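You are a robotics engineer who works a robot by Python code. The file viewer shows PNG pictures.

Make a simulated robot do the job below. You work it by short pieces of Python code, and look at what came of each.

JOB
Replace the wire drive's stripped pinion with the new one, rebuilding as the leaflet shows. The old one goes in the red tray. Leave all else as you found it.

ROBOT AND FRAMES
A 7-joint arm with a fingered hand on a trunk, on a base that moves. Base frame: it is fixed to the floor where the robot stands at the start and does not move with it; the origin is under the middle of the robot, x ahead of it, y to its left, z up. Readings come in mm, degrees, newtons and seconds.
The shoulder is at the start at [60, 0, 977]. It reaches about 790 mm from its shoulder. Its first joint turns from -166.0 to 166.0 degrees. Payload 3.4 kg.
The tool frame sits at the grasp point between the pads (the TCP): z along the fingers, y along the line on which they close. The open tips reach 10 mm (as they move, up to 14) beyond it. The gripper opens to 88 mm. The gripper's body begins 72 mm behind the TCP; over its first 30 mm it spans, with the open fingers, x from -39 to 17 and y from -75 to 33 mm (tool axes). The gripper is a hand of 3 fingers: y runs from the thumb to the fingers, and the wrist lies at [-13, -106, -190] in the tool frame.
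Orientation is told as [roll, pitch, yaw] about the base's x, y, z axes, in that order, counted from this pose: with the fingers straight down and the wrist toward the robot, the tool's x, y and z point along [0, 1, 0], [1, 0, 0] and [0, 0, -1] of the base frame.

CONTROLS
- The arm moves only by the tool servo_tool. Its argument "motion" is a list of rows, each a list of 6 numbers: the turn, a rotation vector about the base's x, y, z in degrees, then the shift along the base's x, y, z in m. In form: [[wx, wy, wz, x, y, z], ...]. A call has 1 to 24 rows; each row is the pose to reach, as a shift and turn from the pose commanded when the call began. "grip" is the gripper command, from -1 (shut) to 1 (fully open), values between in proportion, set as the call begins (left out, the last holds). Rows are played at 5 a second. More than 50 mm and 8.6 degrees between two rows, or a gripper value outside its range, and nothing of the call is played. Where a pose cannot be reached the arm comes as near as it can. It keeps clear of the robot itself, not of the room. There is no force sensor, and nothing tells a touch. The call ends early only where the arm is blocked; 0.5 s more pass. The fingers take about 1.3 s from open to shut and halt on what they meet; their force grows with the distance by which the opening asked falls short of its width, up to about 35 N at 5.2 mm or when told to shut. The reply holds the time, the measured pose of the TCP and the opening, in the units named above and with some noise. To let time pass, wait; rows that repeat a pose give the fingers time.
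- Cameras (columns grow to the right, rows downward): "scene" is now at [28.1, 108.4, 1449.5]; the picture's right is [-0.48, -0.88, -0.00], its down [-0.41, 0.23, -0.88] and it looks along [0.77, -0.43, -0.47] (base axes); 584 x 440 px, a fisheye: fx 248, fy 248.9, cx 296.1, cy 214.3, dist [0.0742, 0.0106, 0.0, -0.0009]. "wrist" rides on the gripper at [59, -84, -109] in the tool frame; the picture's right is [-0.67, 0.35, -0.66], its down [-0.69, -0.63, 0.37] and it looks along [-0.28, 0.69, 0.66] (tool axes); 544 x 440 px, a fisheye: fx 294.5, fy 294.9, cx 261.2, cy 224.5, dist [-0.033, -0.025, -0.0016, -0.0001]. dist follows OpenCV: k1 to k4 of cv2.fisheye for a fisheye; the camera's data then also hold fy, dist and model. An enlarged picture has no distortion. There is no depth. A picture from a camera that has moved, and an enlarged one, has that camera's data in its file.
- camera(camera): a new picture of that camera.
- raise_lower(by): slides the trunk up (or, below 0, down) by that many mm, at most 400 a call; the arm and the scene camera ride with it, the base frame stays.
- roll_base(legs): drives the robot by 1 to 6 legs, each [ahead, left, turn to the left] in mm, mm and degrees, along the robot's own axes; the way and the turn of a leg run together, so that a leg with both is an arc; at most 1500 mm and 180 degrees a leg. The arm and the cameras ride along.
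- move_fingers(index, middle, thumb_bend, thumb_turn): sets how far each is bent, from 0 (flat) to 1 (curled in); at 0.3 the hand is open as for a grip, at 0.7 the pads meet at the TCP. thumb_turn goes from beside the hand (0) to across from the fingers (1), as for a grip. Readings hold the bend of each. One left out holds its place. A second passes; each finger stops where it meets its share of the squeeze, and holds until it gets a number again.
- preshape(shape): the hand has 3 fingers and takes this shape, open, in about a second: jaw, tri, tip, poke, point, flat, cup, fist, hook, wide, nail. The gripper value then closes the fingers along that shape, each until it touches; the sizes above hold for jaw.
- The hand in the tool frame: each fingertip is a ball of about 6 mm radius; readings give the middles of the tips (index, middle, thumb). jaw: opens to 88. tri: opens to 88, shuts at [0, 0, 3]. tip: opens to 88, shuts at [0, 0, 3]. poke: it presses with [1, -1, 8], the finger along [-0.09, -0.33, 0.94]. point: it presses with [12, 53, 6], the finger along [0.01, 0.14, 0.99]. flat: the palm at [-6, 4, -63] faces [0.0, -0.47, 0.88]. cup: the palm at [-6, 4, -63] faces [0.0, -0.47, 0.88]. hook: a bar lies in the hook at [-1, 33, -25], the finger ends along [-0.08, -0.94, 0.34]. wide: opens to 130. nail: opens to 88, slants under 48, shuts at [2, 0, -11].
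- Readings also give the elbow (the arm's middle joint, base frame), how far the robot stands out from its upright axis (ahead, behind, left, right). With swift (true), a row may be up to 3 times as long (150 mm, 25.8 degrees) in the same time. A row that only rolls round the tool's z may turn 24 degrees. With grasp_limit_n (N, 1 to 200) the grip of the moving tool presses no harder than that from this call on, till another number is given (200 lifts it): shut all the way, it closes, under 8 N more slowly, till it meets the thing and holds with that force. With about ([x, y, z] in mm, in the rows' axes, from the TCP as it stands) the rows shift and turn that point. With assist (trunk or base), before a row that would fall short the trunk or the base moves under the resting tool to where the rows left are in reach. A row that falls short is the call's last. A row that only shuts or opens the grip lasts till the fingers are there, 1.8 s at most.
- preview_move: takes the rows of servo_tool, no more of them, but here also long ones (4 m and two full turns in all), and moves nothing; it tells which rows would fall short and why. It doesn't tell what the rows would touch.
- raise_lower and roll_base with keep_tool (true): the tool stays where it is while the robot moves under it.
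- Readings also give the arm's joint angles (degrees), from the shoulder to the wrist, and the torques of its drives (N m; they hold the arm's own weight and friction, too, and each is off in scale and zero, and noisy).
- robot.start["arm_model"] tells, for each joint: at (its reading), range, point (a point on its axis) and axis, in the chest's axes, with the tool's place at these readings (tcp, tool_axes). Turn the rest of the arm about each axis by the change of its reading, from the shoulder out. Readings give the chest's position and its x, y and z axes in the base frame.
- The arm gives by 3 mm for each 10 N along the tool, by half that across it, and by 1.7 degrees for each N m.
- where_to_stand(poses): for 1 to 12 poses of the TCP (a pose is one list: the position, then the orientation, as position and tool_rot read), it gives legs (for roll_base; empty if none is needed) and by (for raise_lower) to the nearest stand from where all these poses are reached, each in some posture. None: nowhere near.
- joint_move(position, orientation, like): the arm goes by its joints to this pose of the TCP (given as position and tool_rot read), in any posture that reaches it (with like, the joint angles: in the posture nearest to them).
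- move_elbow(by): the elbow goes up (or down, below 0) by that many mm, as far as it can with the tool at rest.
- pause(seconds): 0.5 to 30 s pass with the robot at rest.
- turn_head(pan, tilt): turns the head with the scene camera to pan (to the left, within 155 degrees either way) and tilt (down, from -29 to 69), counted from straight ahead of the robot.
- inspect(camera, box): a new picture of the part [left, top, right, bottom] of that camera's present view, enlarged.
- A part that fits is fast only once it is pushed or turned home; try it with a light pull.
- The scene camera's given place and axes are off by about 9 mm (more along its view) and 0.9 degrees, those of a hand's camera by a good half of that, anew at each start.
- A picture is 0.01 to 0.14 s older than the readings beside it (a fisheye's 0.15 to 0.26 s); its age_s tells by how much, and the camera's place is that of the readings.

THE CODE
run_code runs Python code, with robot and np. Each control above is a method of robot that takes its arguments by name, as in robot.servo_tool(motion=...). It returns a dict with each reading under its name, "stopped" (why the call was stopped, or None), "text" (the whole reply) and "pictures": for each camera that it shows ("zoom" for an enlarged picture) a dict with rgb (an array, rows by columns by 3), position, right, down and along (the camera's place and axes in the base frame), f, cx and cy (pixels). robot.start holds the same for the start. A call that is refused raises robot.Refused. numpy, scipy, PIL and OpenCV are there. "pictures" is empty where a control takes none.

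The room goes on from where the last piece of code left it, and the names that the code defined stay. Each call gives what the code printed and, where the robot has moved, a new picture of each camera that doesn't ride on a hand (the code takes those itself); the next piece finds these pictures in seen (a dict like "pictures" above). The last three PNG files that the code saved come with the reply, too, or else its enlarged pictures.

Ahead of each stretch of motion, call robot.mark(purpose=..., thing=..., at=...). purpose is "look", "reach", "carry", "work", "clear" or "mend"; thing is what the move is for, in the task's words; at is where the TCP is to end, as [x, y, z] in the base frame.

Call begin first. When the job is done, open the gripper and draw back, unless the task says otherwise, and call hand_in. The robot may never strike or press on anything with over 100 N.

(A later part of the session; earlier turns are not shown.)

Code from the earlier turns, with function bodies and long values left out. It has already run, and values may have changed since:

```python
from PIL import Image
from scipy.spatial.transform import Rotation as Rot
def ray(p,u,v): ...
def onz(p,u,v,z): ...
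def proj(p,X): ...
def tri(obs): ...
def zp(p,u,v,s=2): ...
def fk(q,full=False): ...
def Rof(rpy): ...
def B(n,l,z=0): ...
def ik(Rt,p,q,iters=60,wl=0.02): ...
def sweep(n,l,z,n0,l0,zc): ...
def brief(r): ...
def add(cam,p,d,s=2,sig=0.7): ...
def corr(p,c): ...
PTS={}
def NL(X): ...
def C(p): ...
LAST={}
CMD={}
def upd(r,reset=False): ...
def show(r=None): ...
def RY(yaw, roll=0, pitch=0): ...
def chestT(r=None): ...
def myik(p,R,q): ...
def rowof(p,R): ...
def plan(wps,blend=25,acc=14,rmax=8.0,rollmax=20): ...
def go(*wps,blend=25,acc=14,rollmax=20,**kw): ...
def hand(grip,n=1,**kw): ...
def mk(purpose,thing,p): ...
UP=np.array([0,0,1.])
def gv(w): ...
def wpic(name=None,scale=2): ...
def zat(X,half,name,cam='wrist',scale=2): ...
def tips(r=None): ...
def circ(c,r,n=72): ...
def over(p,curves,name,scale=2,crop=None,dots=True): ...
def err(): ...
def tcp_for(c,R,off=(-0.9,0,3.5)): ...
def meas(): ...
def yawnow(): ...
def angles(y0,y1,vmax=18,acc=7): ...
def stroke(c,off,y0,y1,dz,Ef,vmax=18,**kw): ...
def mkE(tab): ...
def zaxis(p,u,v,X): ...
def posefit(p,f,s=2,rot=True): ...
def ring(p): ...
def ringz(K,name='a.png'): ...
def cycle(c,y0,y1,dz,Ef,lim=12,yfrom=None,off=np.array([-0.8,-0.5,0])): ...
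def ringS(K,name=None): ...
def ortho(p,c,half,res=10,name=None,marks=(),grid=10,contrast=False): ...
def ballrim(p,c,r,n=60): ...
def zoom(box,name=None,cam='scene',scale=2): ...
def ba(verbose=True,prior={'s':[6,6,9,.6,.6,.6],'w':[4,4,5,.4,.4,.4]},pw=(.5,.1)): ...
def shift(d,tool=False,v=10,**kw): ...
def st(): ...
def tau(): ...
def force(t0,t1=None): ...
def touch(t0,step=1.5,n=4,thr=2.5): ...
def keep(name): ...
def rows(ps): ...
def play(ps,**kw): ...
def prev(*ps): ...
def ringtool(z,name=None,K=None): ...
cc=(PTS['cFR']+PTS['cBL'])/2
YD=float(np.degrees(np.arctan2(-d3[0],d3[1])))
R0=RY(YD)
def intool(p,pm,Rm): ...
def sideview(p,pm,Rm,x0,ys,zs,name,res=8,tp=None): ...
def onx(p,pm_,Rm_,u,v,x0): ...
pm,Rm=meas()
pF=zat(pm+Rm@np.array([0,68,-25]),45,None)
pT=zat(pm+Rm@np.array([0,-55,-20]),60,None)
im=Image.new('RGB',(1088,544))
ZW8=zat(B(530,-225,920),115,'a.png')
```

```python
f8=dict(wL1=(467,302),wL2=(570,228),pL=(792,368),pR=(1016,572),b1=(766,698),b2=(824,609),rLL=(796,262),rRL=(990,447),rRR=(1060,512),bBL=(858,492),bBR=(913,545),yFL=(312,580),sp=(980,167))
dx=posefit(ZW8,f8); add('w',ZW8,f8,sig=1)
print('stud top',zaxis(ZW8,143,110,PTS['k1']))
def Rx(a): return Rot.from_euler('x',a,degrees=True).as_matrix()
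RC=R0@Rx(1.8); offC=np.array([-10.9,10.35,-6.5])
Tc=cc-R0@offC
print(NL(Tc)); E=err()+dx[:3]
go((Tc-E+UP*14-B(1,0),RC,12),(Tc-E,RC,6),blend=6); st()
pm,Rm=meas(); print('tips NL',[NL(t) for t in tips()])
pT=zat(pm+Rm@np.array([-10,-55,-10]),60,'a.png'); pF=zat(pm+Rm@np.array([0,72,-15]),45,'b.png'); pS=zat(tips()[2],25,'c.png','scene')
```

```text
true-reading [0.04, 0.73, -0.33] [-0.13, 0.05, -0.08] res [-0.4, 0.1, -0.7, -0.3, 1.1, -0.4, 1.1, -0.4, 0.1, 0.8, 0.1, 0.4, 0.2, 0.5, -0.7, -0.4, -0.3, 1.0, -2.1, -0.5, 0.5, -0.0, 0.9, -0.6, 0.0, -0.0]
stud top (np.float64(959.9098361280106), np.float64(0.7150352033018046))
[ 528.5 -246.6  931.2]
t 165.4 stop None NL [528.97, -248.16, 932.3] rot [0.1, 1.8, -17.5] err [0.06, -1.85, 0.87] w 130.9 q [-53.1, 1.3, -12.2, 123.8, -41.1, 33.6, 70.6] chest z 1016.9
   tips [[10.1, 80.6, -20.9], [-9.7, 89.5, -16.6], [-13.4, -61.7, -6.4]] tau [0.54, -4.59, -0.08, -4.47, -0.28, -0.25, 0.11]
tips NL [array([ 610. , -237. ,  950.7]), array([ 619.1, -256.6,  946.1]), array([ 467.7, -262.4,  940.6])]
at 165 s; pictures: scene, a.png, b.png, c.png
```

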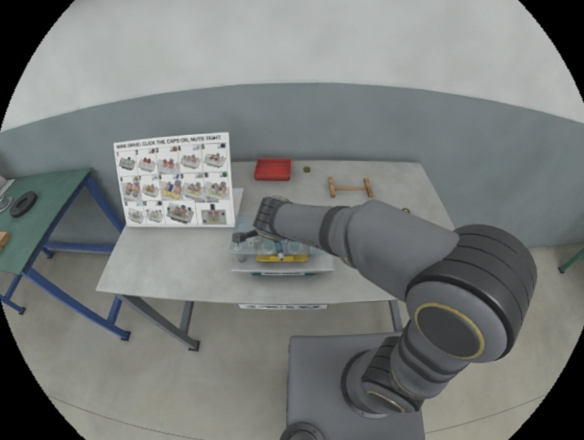

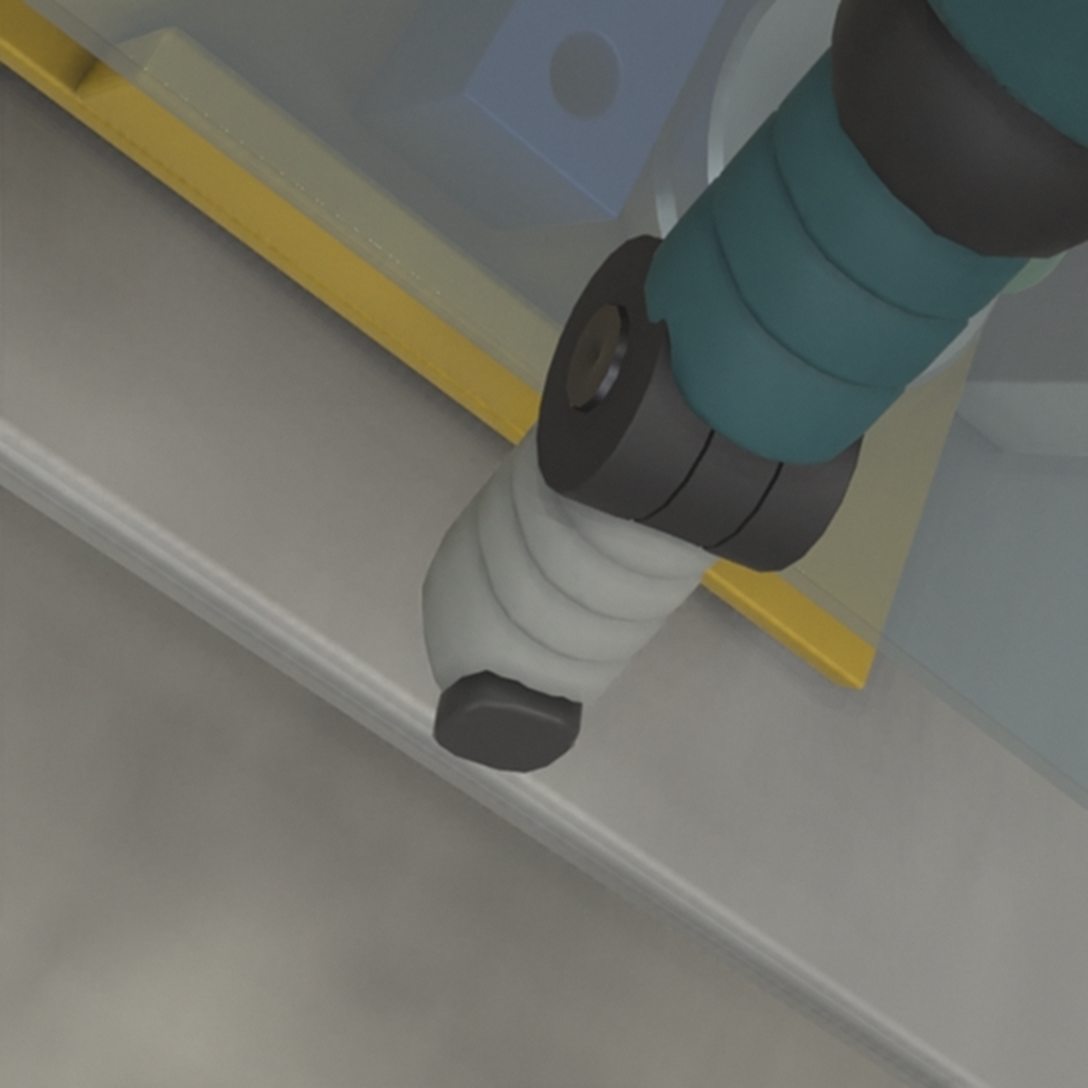

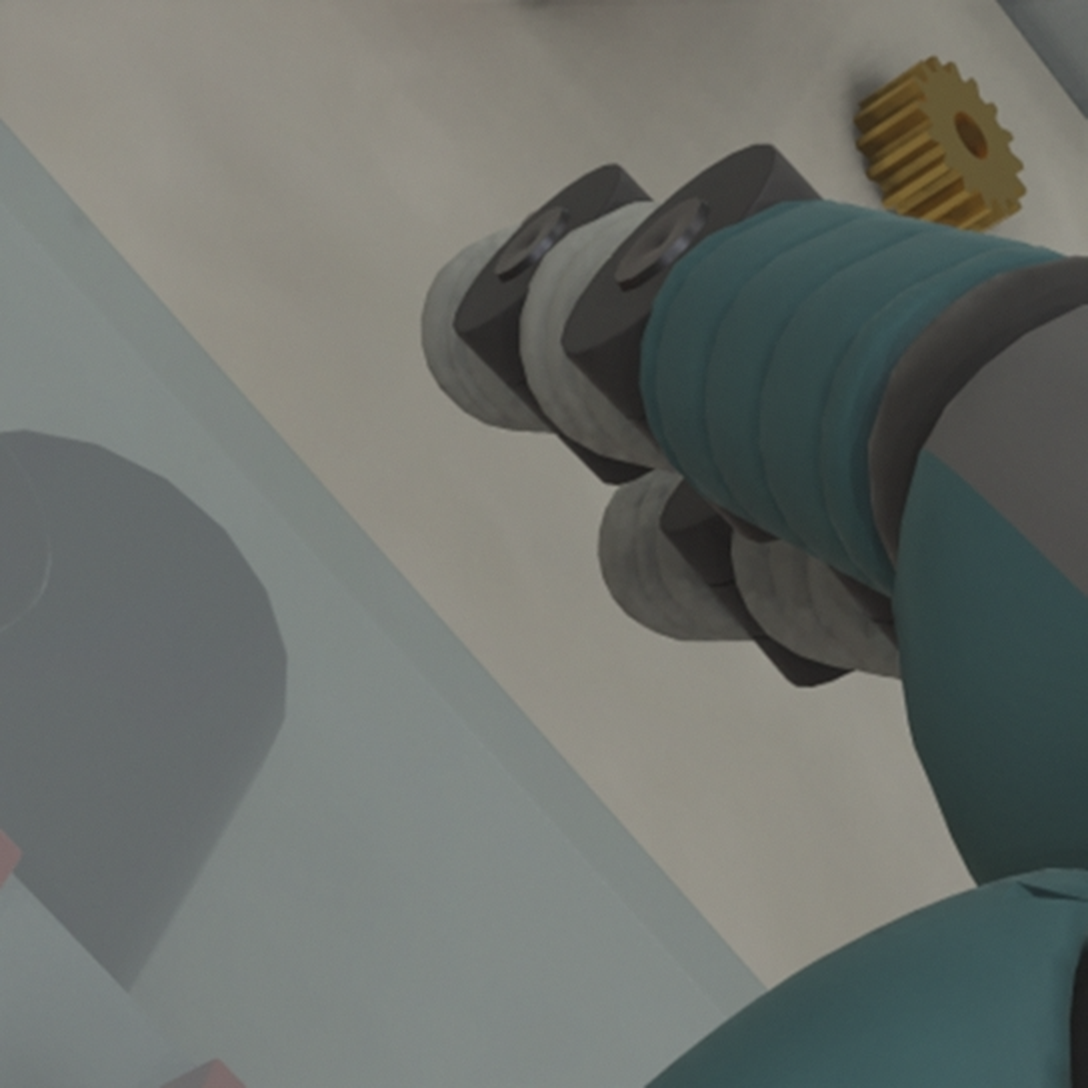

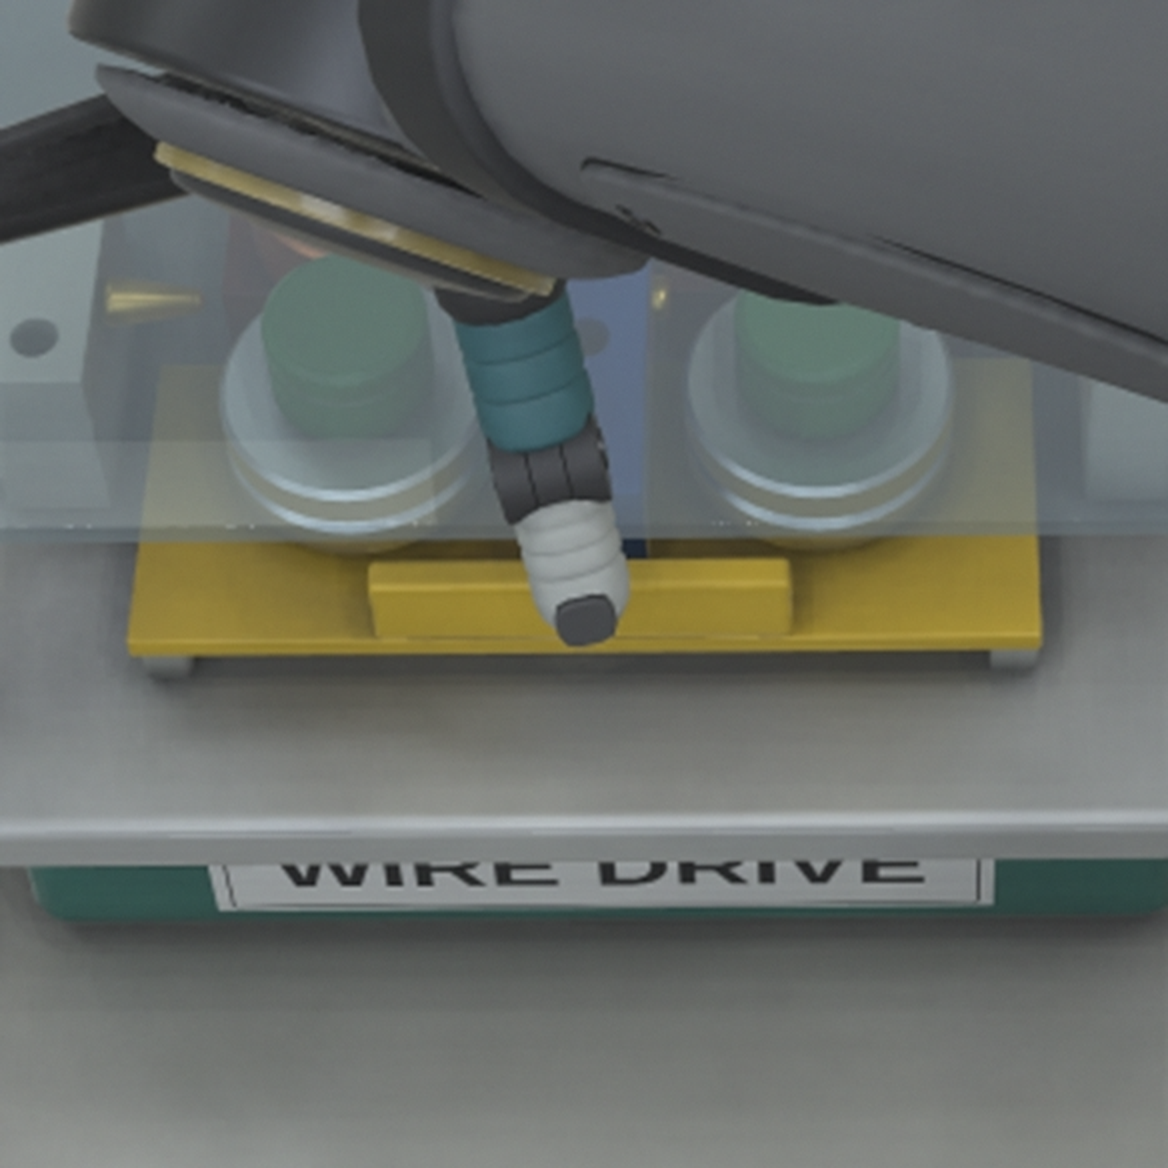

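```python
shift((0,0,-1.3),grasp_limit_n=24); t0=tau()
upd(robot.move_fingers(index=0.03,middle=0.22,thumb_bend=0.3)); st(); print(LAST['bend'],force(t0))
pm,Rm=meas(); print('tips NL',[NL(t) for t in tips()])
pT=zat(pm+Rm@np.array([-10,-55,-10]),60,'a.png'); pF=zat(pm+Rm@np.array([0,72,-15]),45,'b.png'); pS=zat(tips()[2],55,'c.png','scene')
```

```text
t 166.8 stop None NL [530.61, -248.98, 933.2] rot [0.1, 1.8, -17.5] err [1.7, -2.68, 3.07] w 121.7 q [-53.1, 1.4, -12.2, 123.6, -41.1, 33.6, 70.7] chest z 1017.0
   tips [[8.1, 78.9, -17.9], [-10.3, 78.6, -7.7], [-12.1, -56.0, -3.3]] tau [0.0, -2.6, 0.35, -3.48, 0.05, -0.11, 0.1]
[0.03, 0.09, 0.15, 1.0] [ 0.8 -0.7  4. ]
tips NL [array([ 609.9, -239.8,  948.6]), array([ 609.6, -258.2,  938.4]), array([ 474.9, -261.9,  938.2])]
at 167 s; pictures: scene, a.png, b.png, c.png
```

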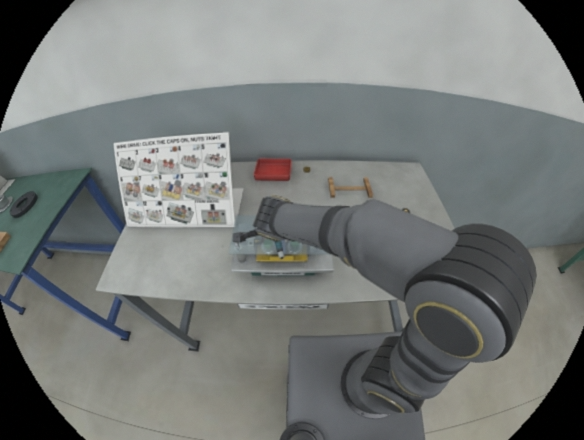

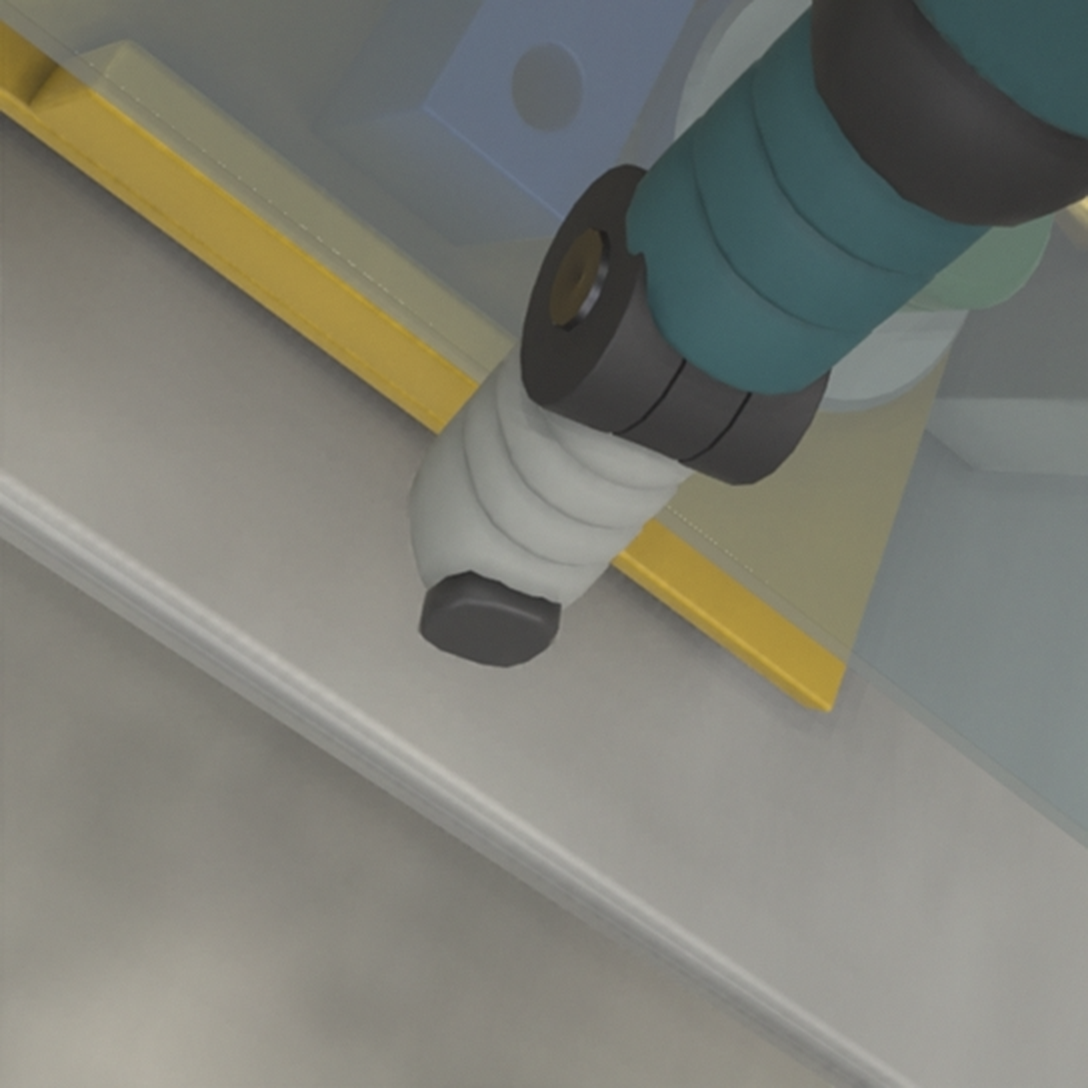

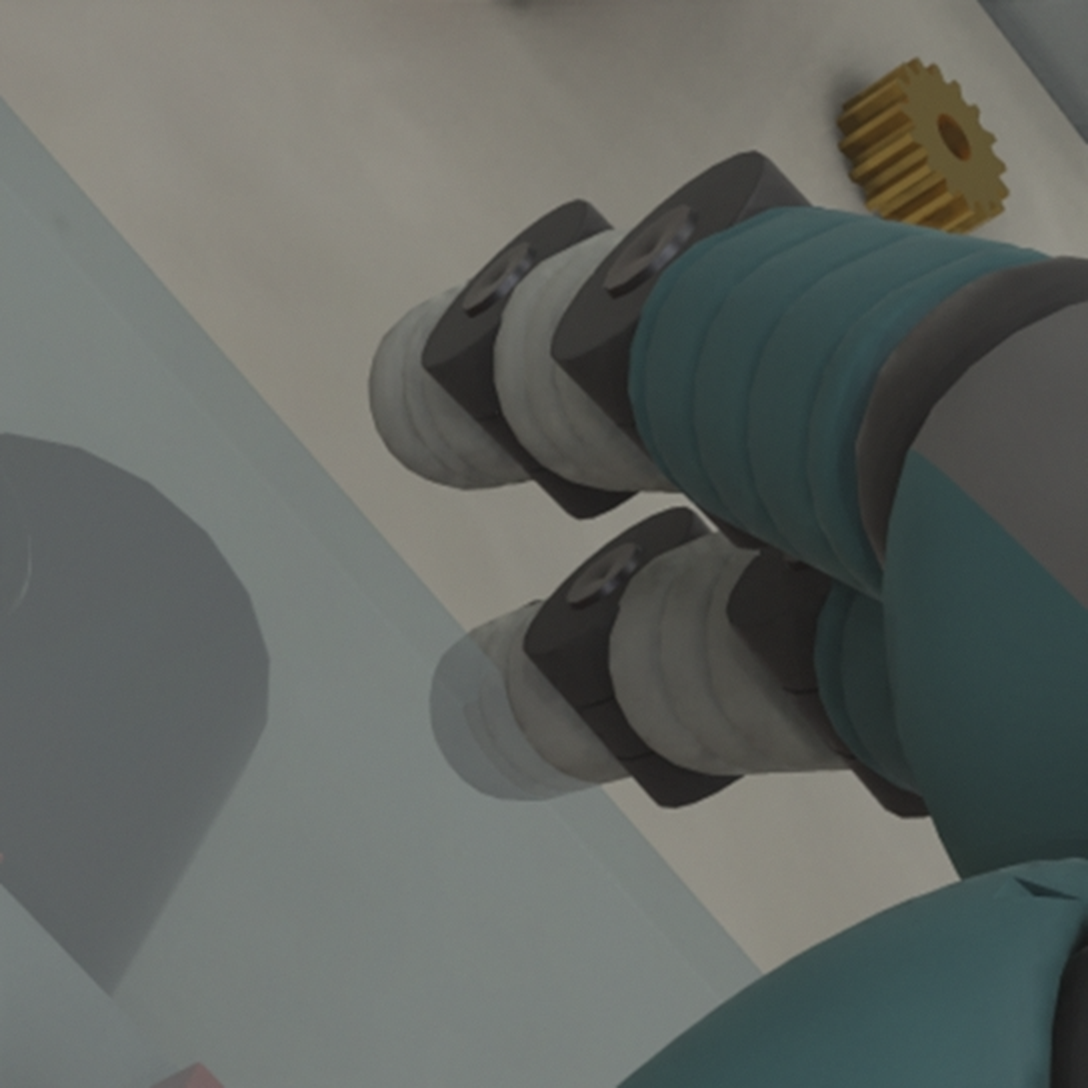

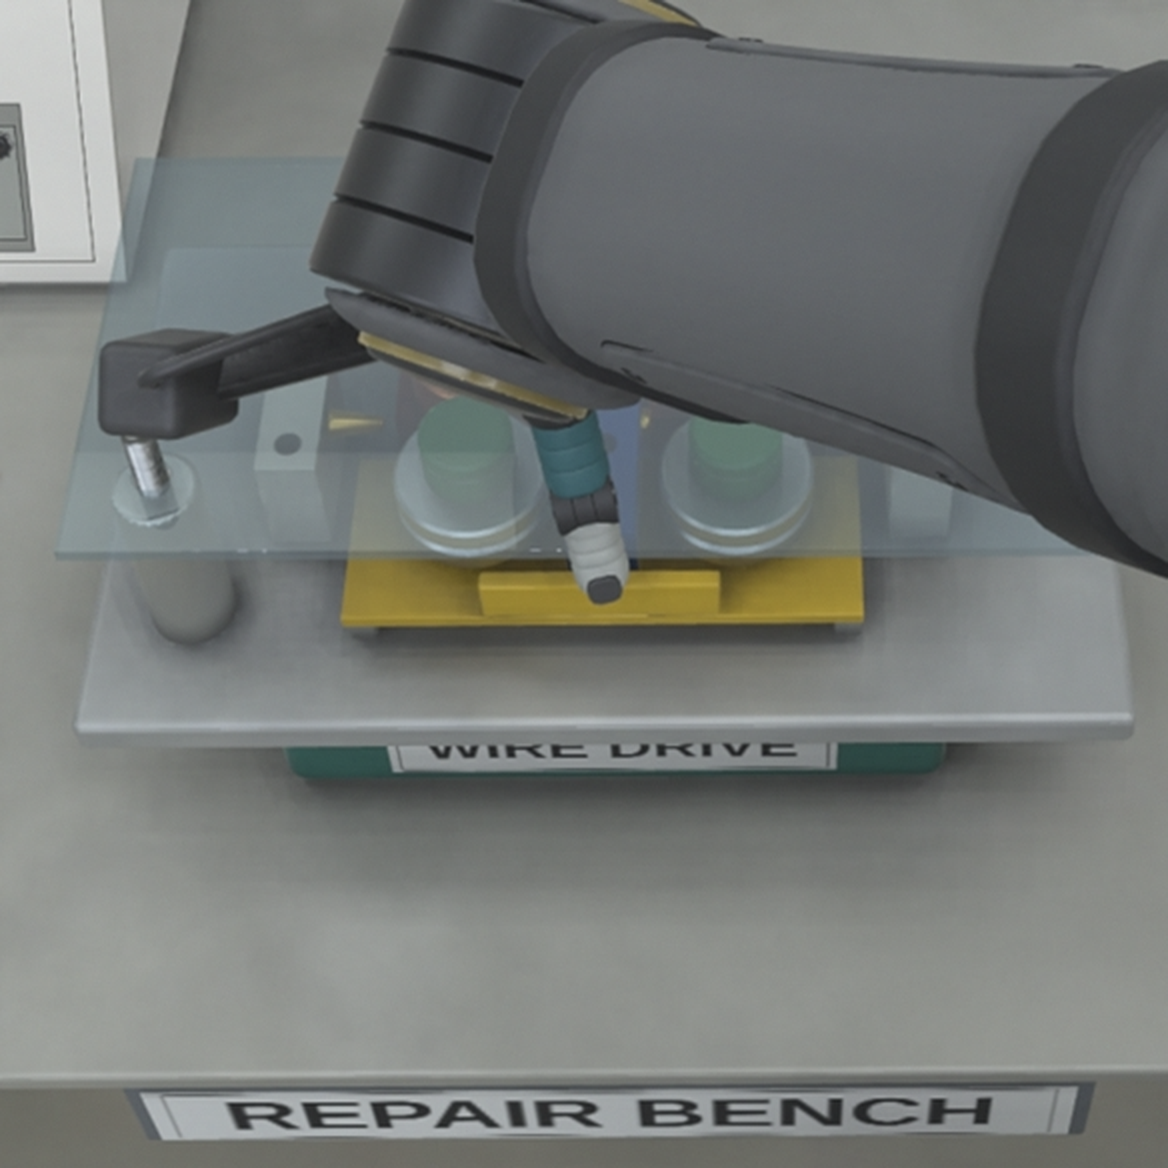

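```python
mk('carry','cover',CMD['p']+UP*9)
shift((-0.8,0.8,10),v=3); st(); print(force(t0))
pm,Rm=meas()
pF=zat(pm+Rm@np.array([0,72,-15]),45,'b.png'); Wc=wpic('a.png'); pS=zat(tips()[2],55,'c.png','scene')
```

```text
t 168.3 stop None NL [530.68, -246.33, 941.2] rot [0.1, 1.8, -17.5] err [2.57, -0.82, 1.07] w 112.4 q [-53.0, 0.7, -12.1, 122.7, -39.8, 35.0, 68.9] chest z 1016.3
   tips [[8.1, 78.9, -17.9], [-10.4, 75.6, -4.1], [-11.0, -46.1, 0.8]] tau [-1.03, -4.45, 1.74, -3.21, 0.63, 0.09, 0.02]
[ 7.9 -0.5 -0.8]
at 168 s; pictures: scene, b.png, a.png, c.png
```

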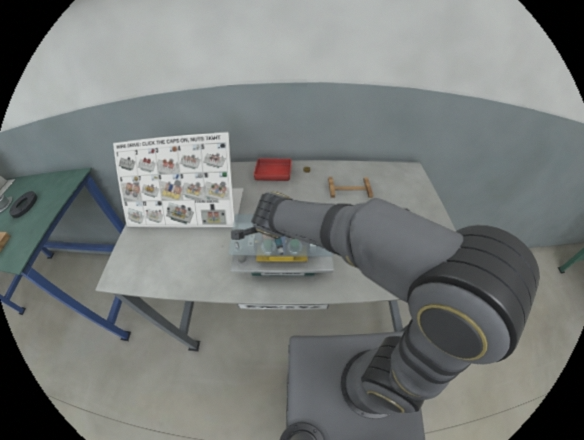

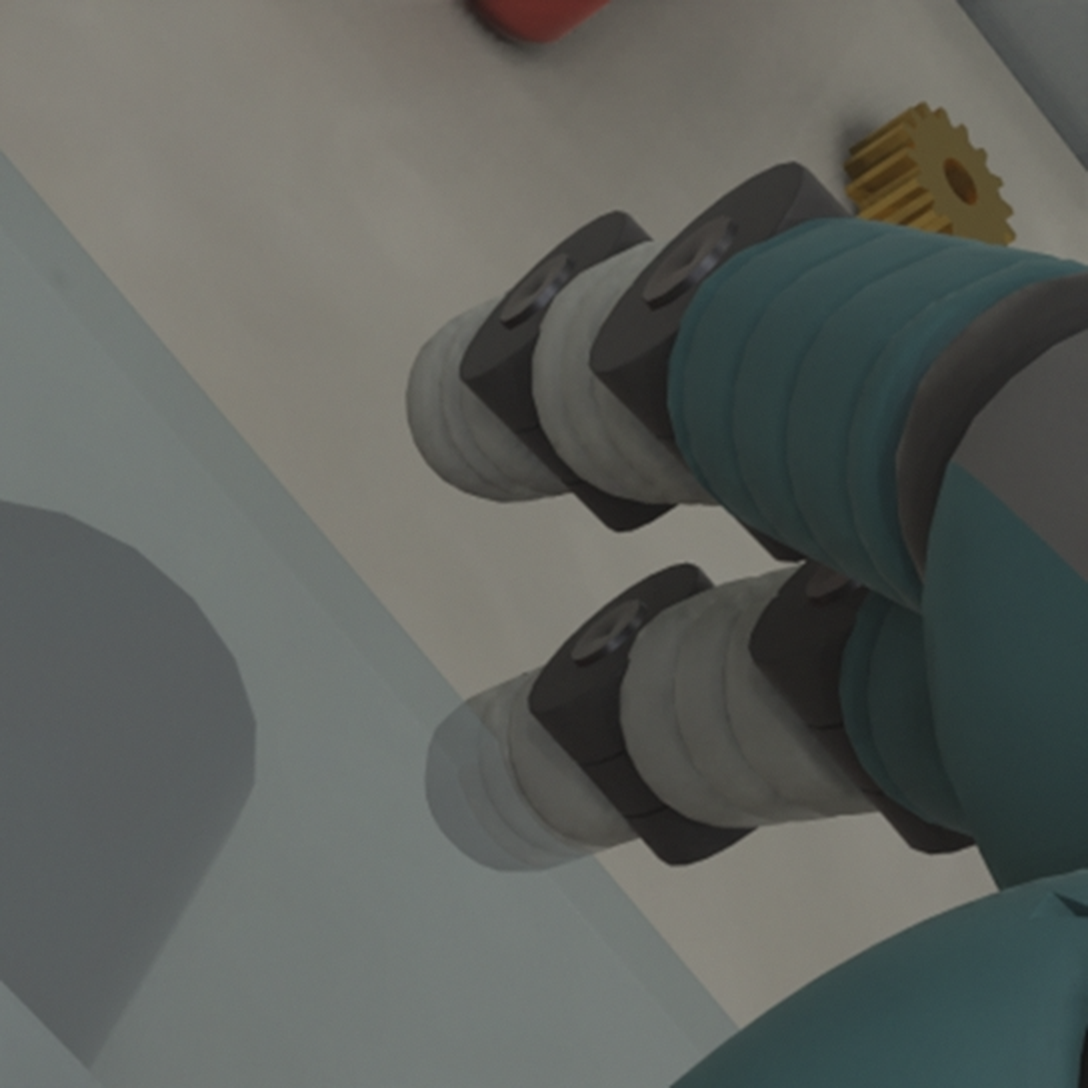

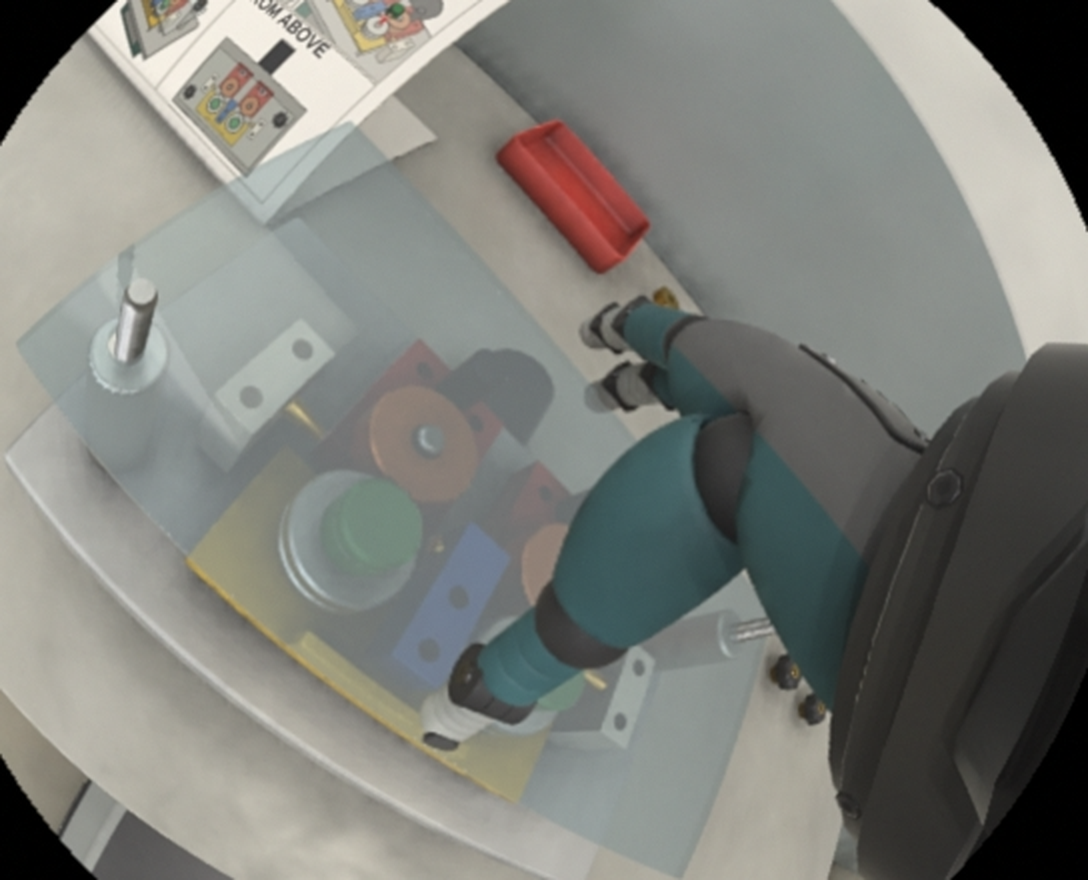

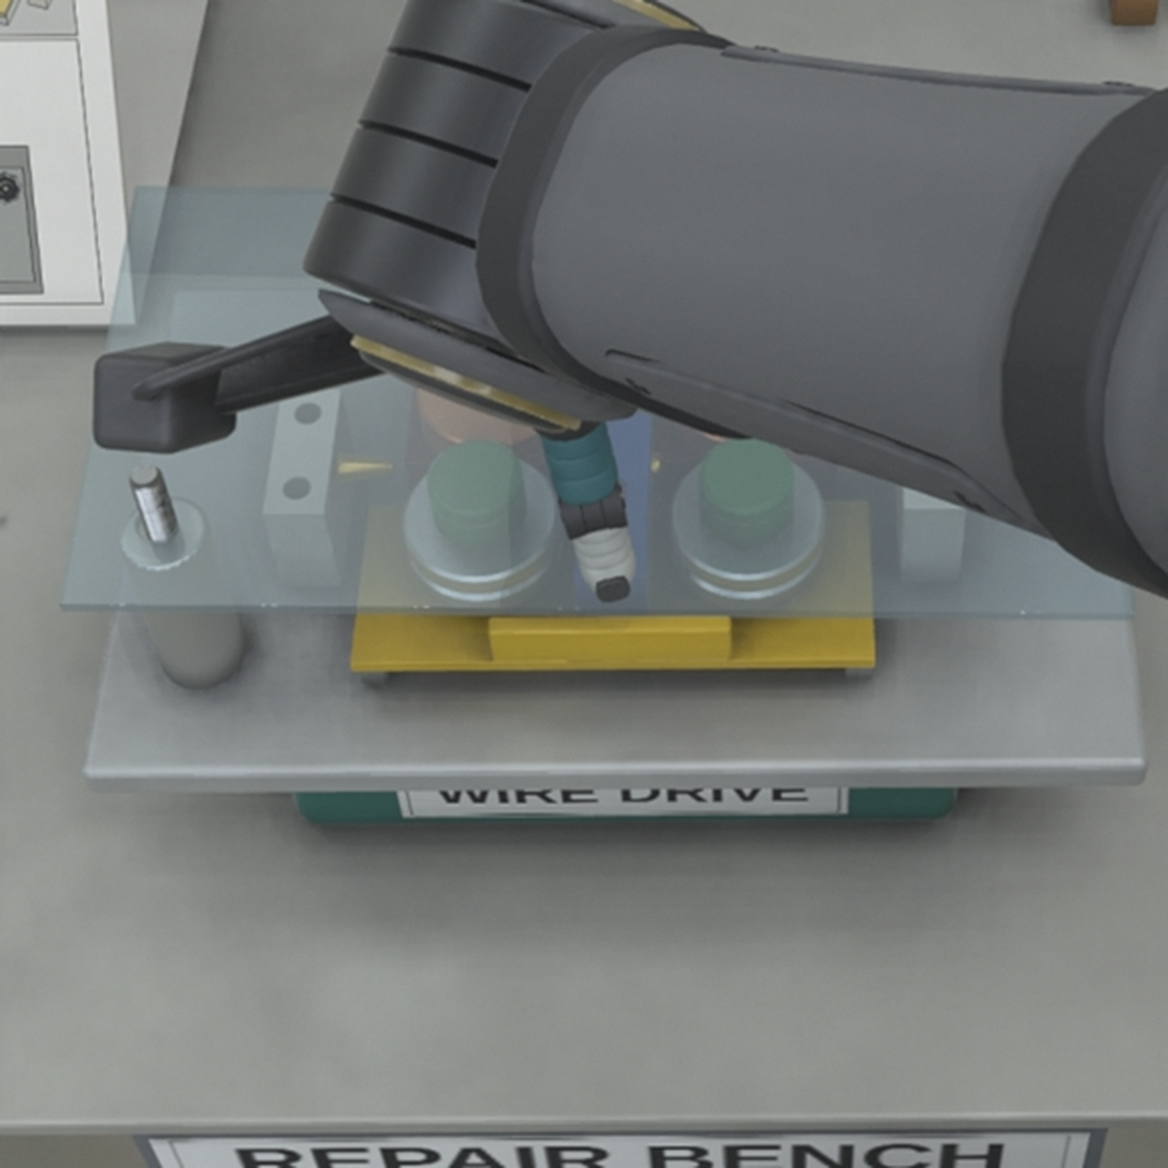

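```python
mk('mend','cover',Tc-UP*6)
upd(robot.move_fingers(index=0.0,middle=0.0,thumb_bend=0.0)); st(); print(force(t0))
pm,Rm=meas()
ZW9=zat(B(530,-215,925),115,'a.png'); pS=zat(cc,55,'c.png','scene')
```

```text
t 169.4 stop None NL [529.14, -245.79, 940.2] rot [0.1, 1.8, -17.6] err [1.03, -0.28, 0.07] w 131.3 q [-53.2, 0.6, -11.9, 123.0, -40.0, 34.9, 69.4] chest z 1015.1
   tips [[10.2, 80.9, -20.6], [-9.6, 89.1, -16.9], [-17.1, -61.7, -7.0]] tau [0.45, -4.91, 0.0, -5.01, -0.21, -0.17, 0.08]
[ 1.1  0.3 -1.6]
at 169 s; pictures: scene, a.png, c.png
```

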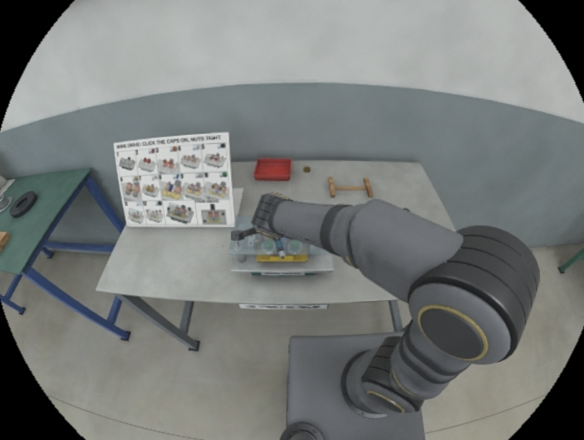

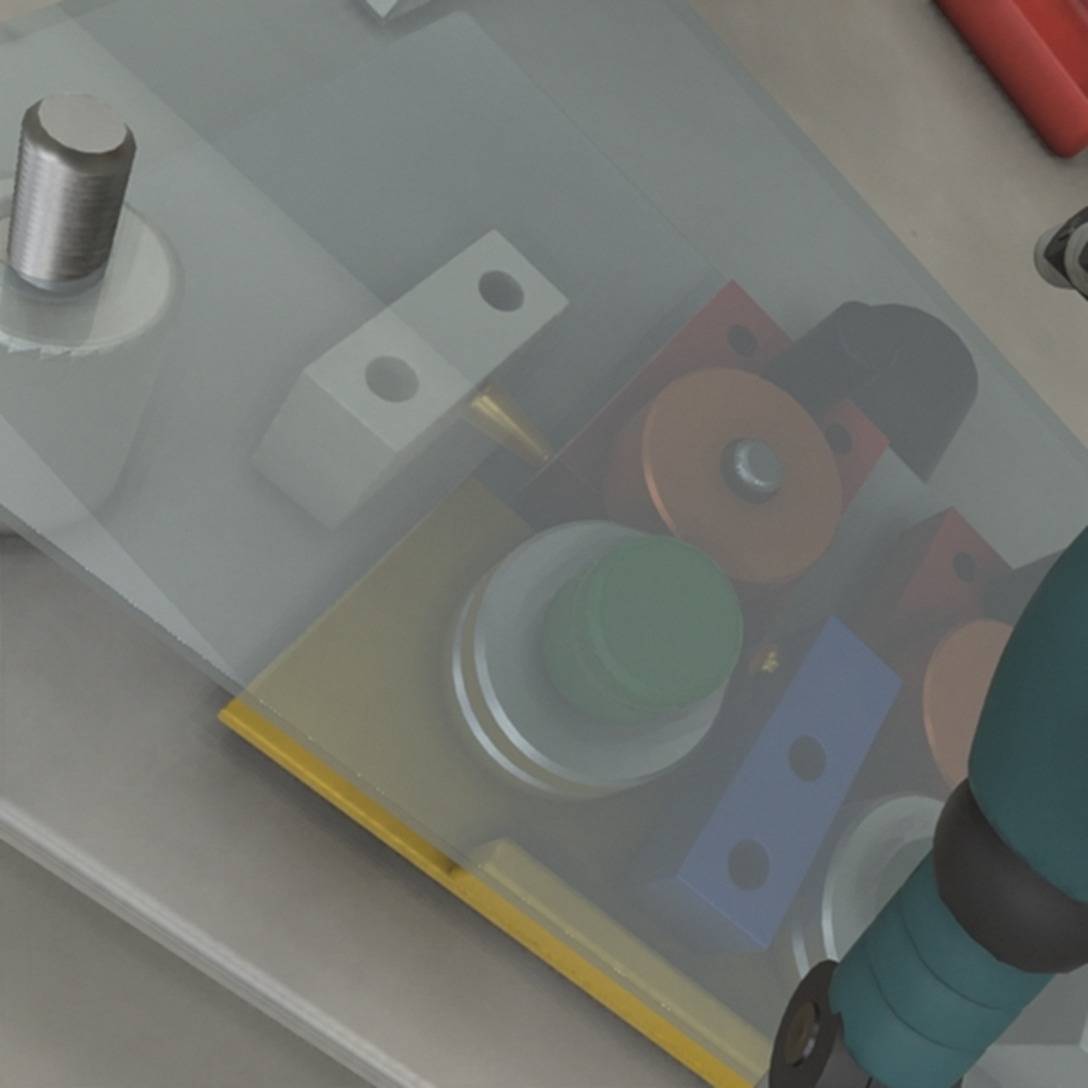

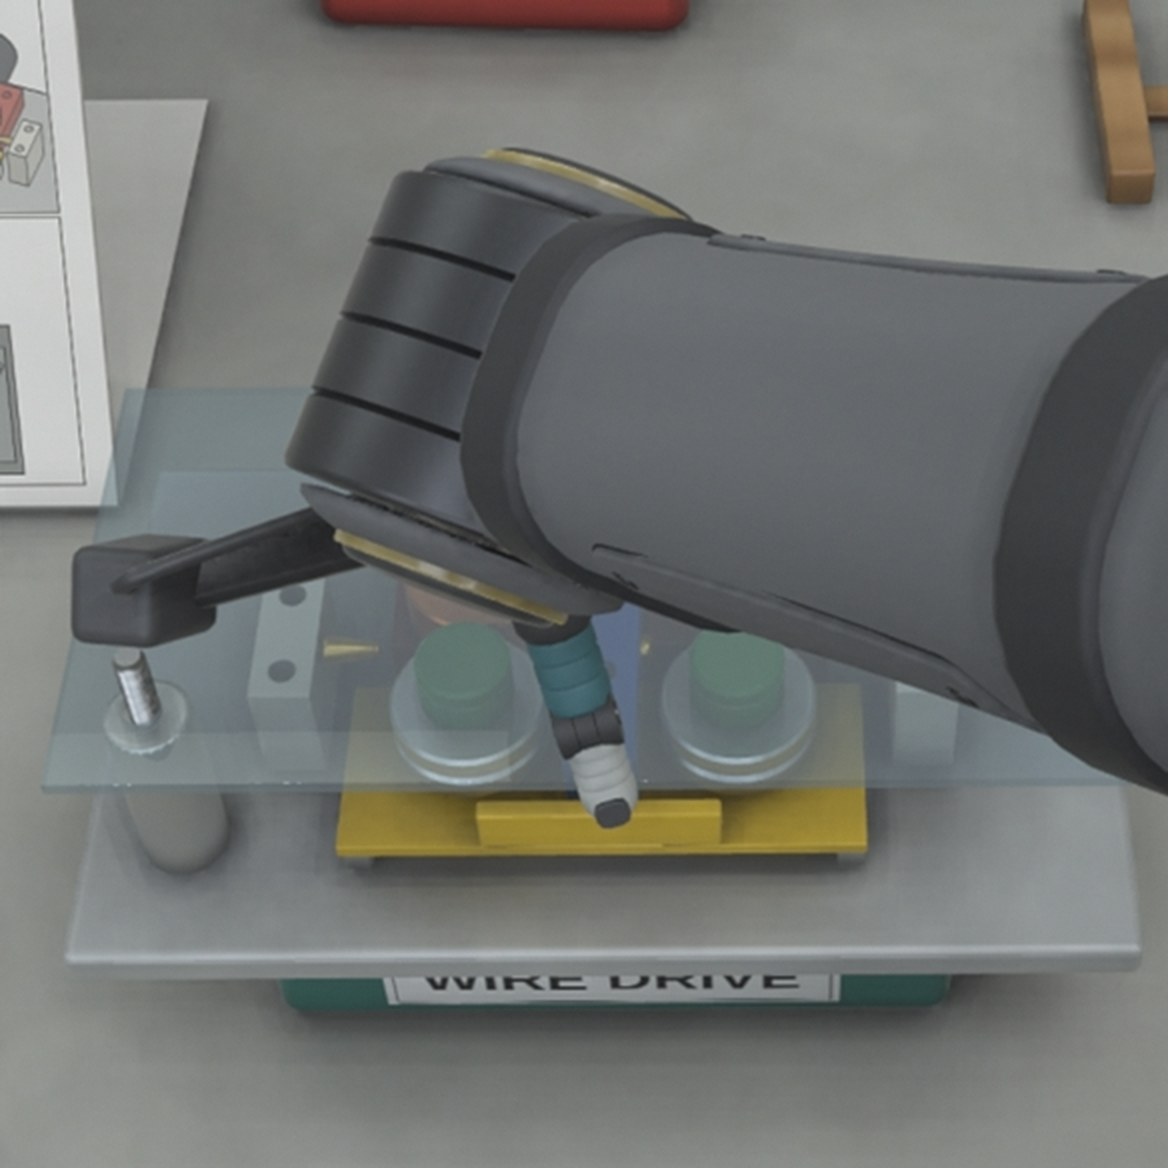

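```python
upd(robot.move_fingers(thumb_bend=0.0,thumb_turn=1.0)); st(); print(LAST['bend'])
pT=zat(pm+Rm@np.array([-10,-55,-10]),60,'a.png')
```

```text
t 170.3 stop None NL [529.26, -245.85, 940.2] rot [0.1, 1.8, -17.6] err [1.15, -0.34, 0.07] w 133.0 q [-53.2, 0.6, -11.9, 123.0, -40.0, 34.9, 69.4] chest z 1015.1
   tips [[10.2, 80.9, -20.6], [-9.6, 89.1, -16.9], [2.1, -65.8, -7.7]] tau [0.33, -4.96, 0.05, -4.78, -0.2, -0.18, 0.07]
[0.0, 0.0, 0.07, 1.0]
at 170 s; pictures: scene, a.png
```

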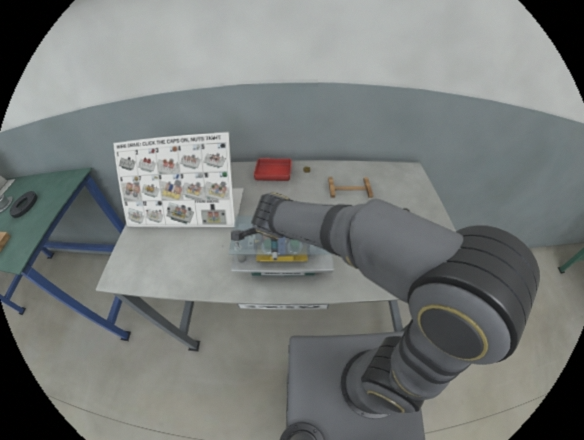

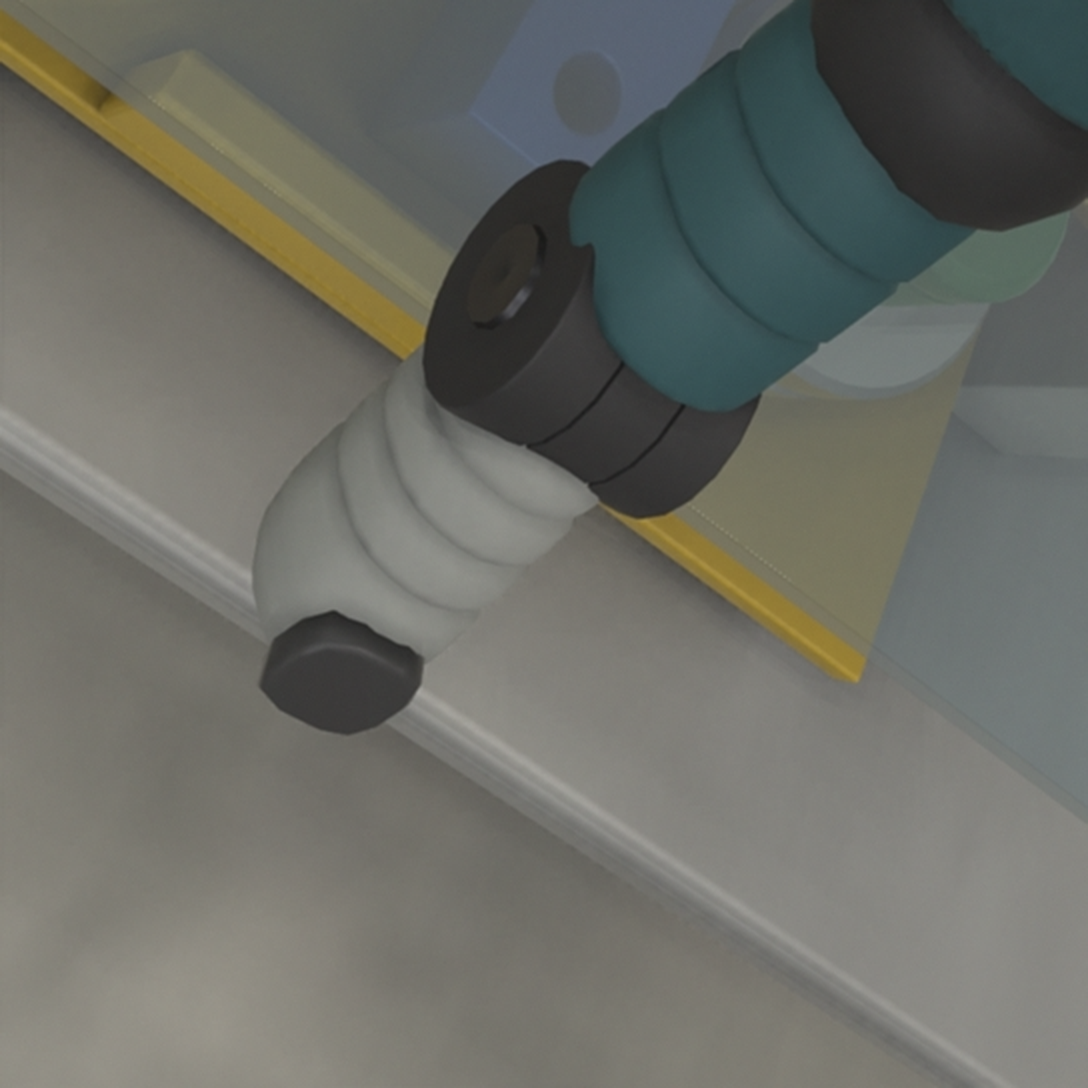

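```python
f9=dict(wL1=(392,378),wL2=(501,290),pL=(758,466),b1=(748,864),b2=(807,758),rLL=(742,340),rRL=(964,567),bBL=(833,616),bBR=(902,681),yFL=(219,715),sp=(914,232))
dx=posefit(ZW9,f9)
print('cover corners',NL(onz(*zp(C(pS),42,786),939.7)),NL(onz(*zp(C(pS),126,389),939.7)))
RCl=RY(YD+4.7); RC=RCl@Rx(1.8); offC=np.array([-4.65,10.2,-10.3])
Tc=cc-RCl@offC; E=B(0.6,-0.9,0.4)+dx[:3]; print(NL(Tc),NL(E))
go((Tc-E+UP*6,RC,6),(Tc-E,RC,4),blend=4,grasp_limit_n=200); st(); t0=tau(); print('tips NL',[NL(t) for t in tips()])
upd(robot.move_fingers(index=0.02,middle=0.16,thumb_bend=0.24,thumb_turn=1.0)); st(); print(LAST['bend'],force(t0))
pm,Rm=meas(); print('tips NL',[NL(t) for t in tips()])
pT=zat(pm+Rm@np.array([0,-55,-10]),60,'a.png'); pF=zat(pm+Rm@np.array([0,72,-15]),45,'b.png'); pS=zat(cc,55,'c.png','scene')
```

```text
true-reading [-0.36, 0.85, -0.71] [-0.21, 0.12, -0.12] res [-1.1, 0.3, -1.1, 0.0, 0.7, -0.6, 0.2, 1.1, -0.0, 0.5, -0.1, 0.1, 0.4, -0.6, -0.2, -0.0, -0.1, 0.8, 1.4, -1.6, -0.4, 0.3]
cover corners [ 475.5 -129.8  939.7] [ 599.7 -128.1  939.7]
[ 528.4 -253.7  927.4] [ 0.2 -0.  -0.3]
t 171.5 stop None NL [528.61, -255.33, 926.0] rot [0.0, 1.8, -12.9] err [0.48, -1.64, -1.71] w 133.0 q [-51.8, -0.1, -13.0, 126.3, -40.2, 29.3, 64.6] chest z 1015.1
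   tips [[10.2, 80.9, -20.6], [-9.6, 89.1, -16.9], [2.1, -65.8, -7.7]] tau [0.74, -4.41, -0.09, -4.49, -0.25, -0.29, 0.11]
tips NL [array([ 608.8, -237.5,  944. ]), array([ 618.7, -256.5,  940.1]), array([ 463.2, -259.4,  935.8])]
t 172.7 stop None NL [527.53, -256.53, 932.5] rot [0.0, 1.6, -12.7] err [-0.6, -2.84, 4.79] w 122.3 q [-51.7, -0.4, -13.0, 126.0, -39.7, 29.6, 63.6] chest z 1016.8
   tips [[9.8, 78.5, -19.0], [-8.0, 76.0, -6.0], [2.9, -56.7, -3.0]] tau [-0.35, -1.55, 1.04, -1.16, 0.79, -0.05, 0.18]
[0.02, 0.11, 0.08, 1.0] [ 3.8 -2.1  7.9]
tips NL [array([ 605.2, -239.1,  949.3]), array([ 604.1, -257.1,  936.4]), array([ 470.9, -259.2,  937.1])]
at 173 s; pictures: scene, a.png, b.png, c.png
```

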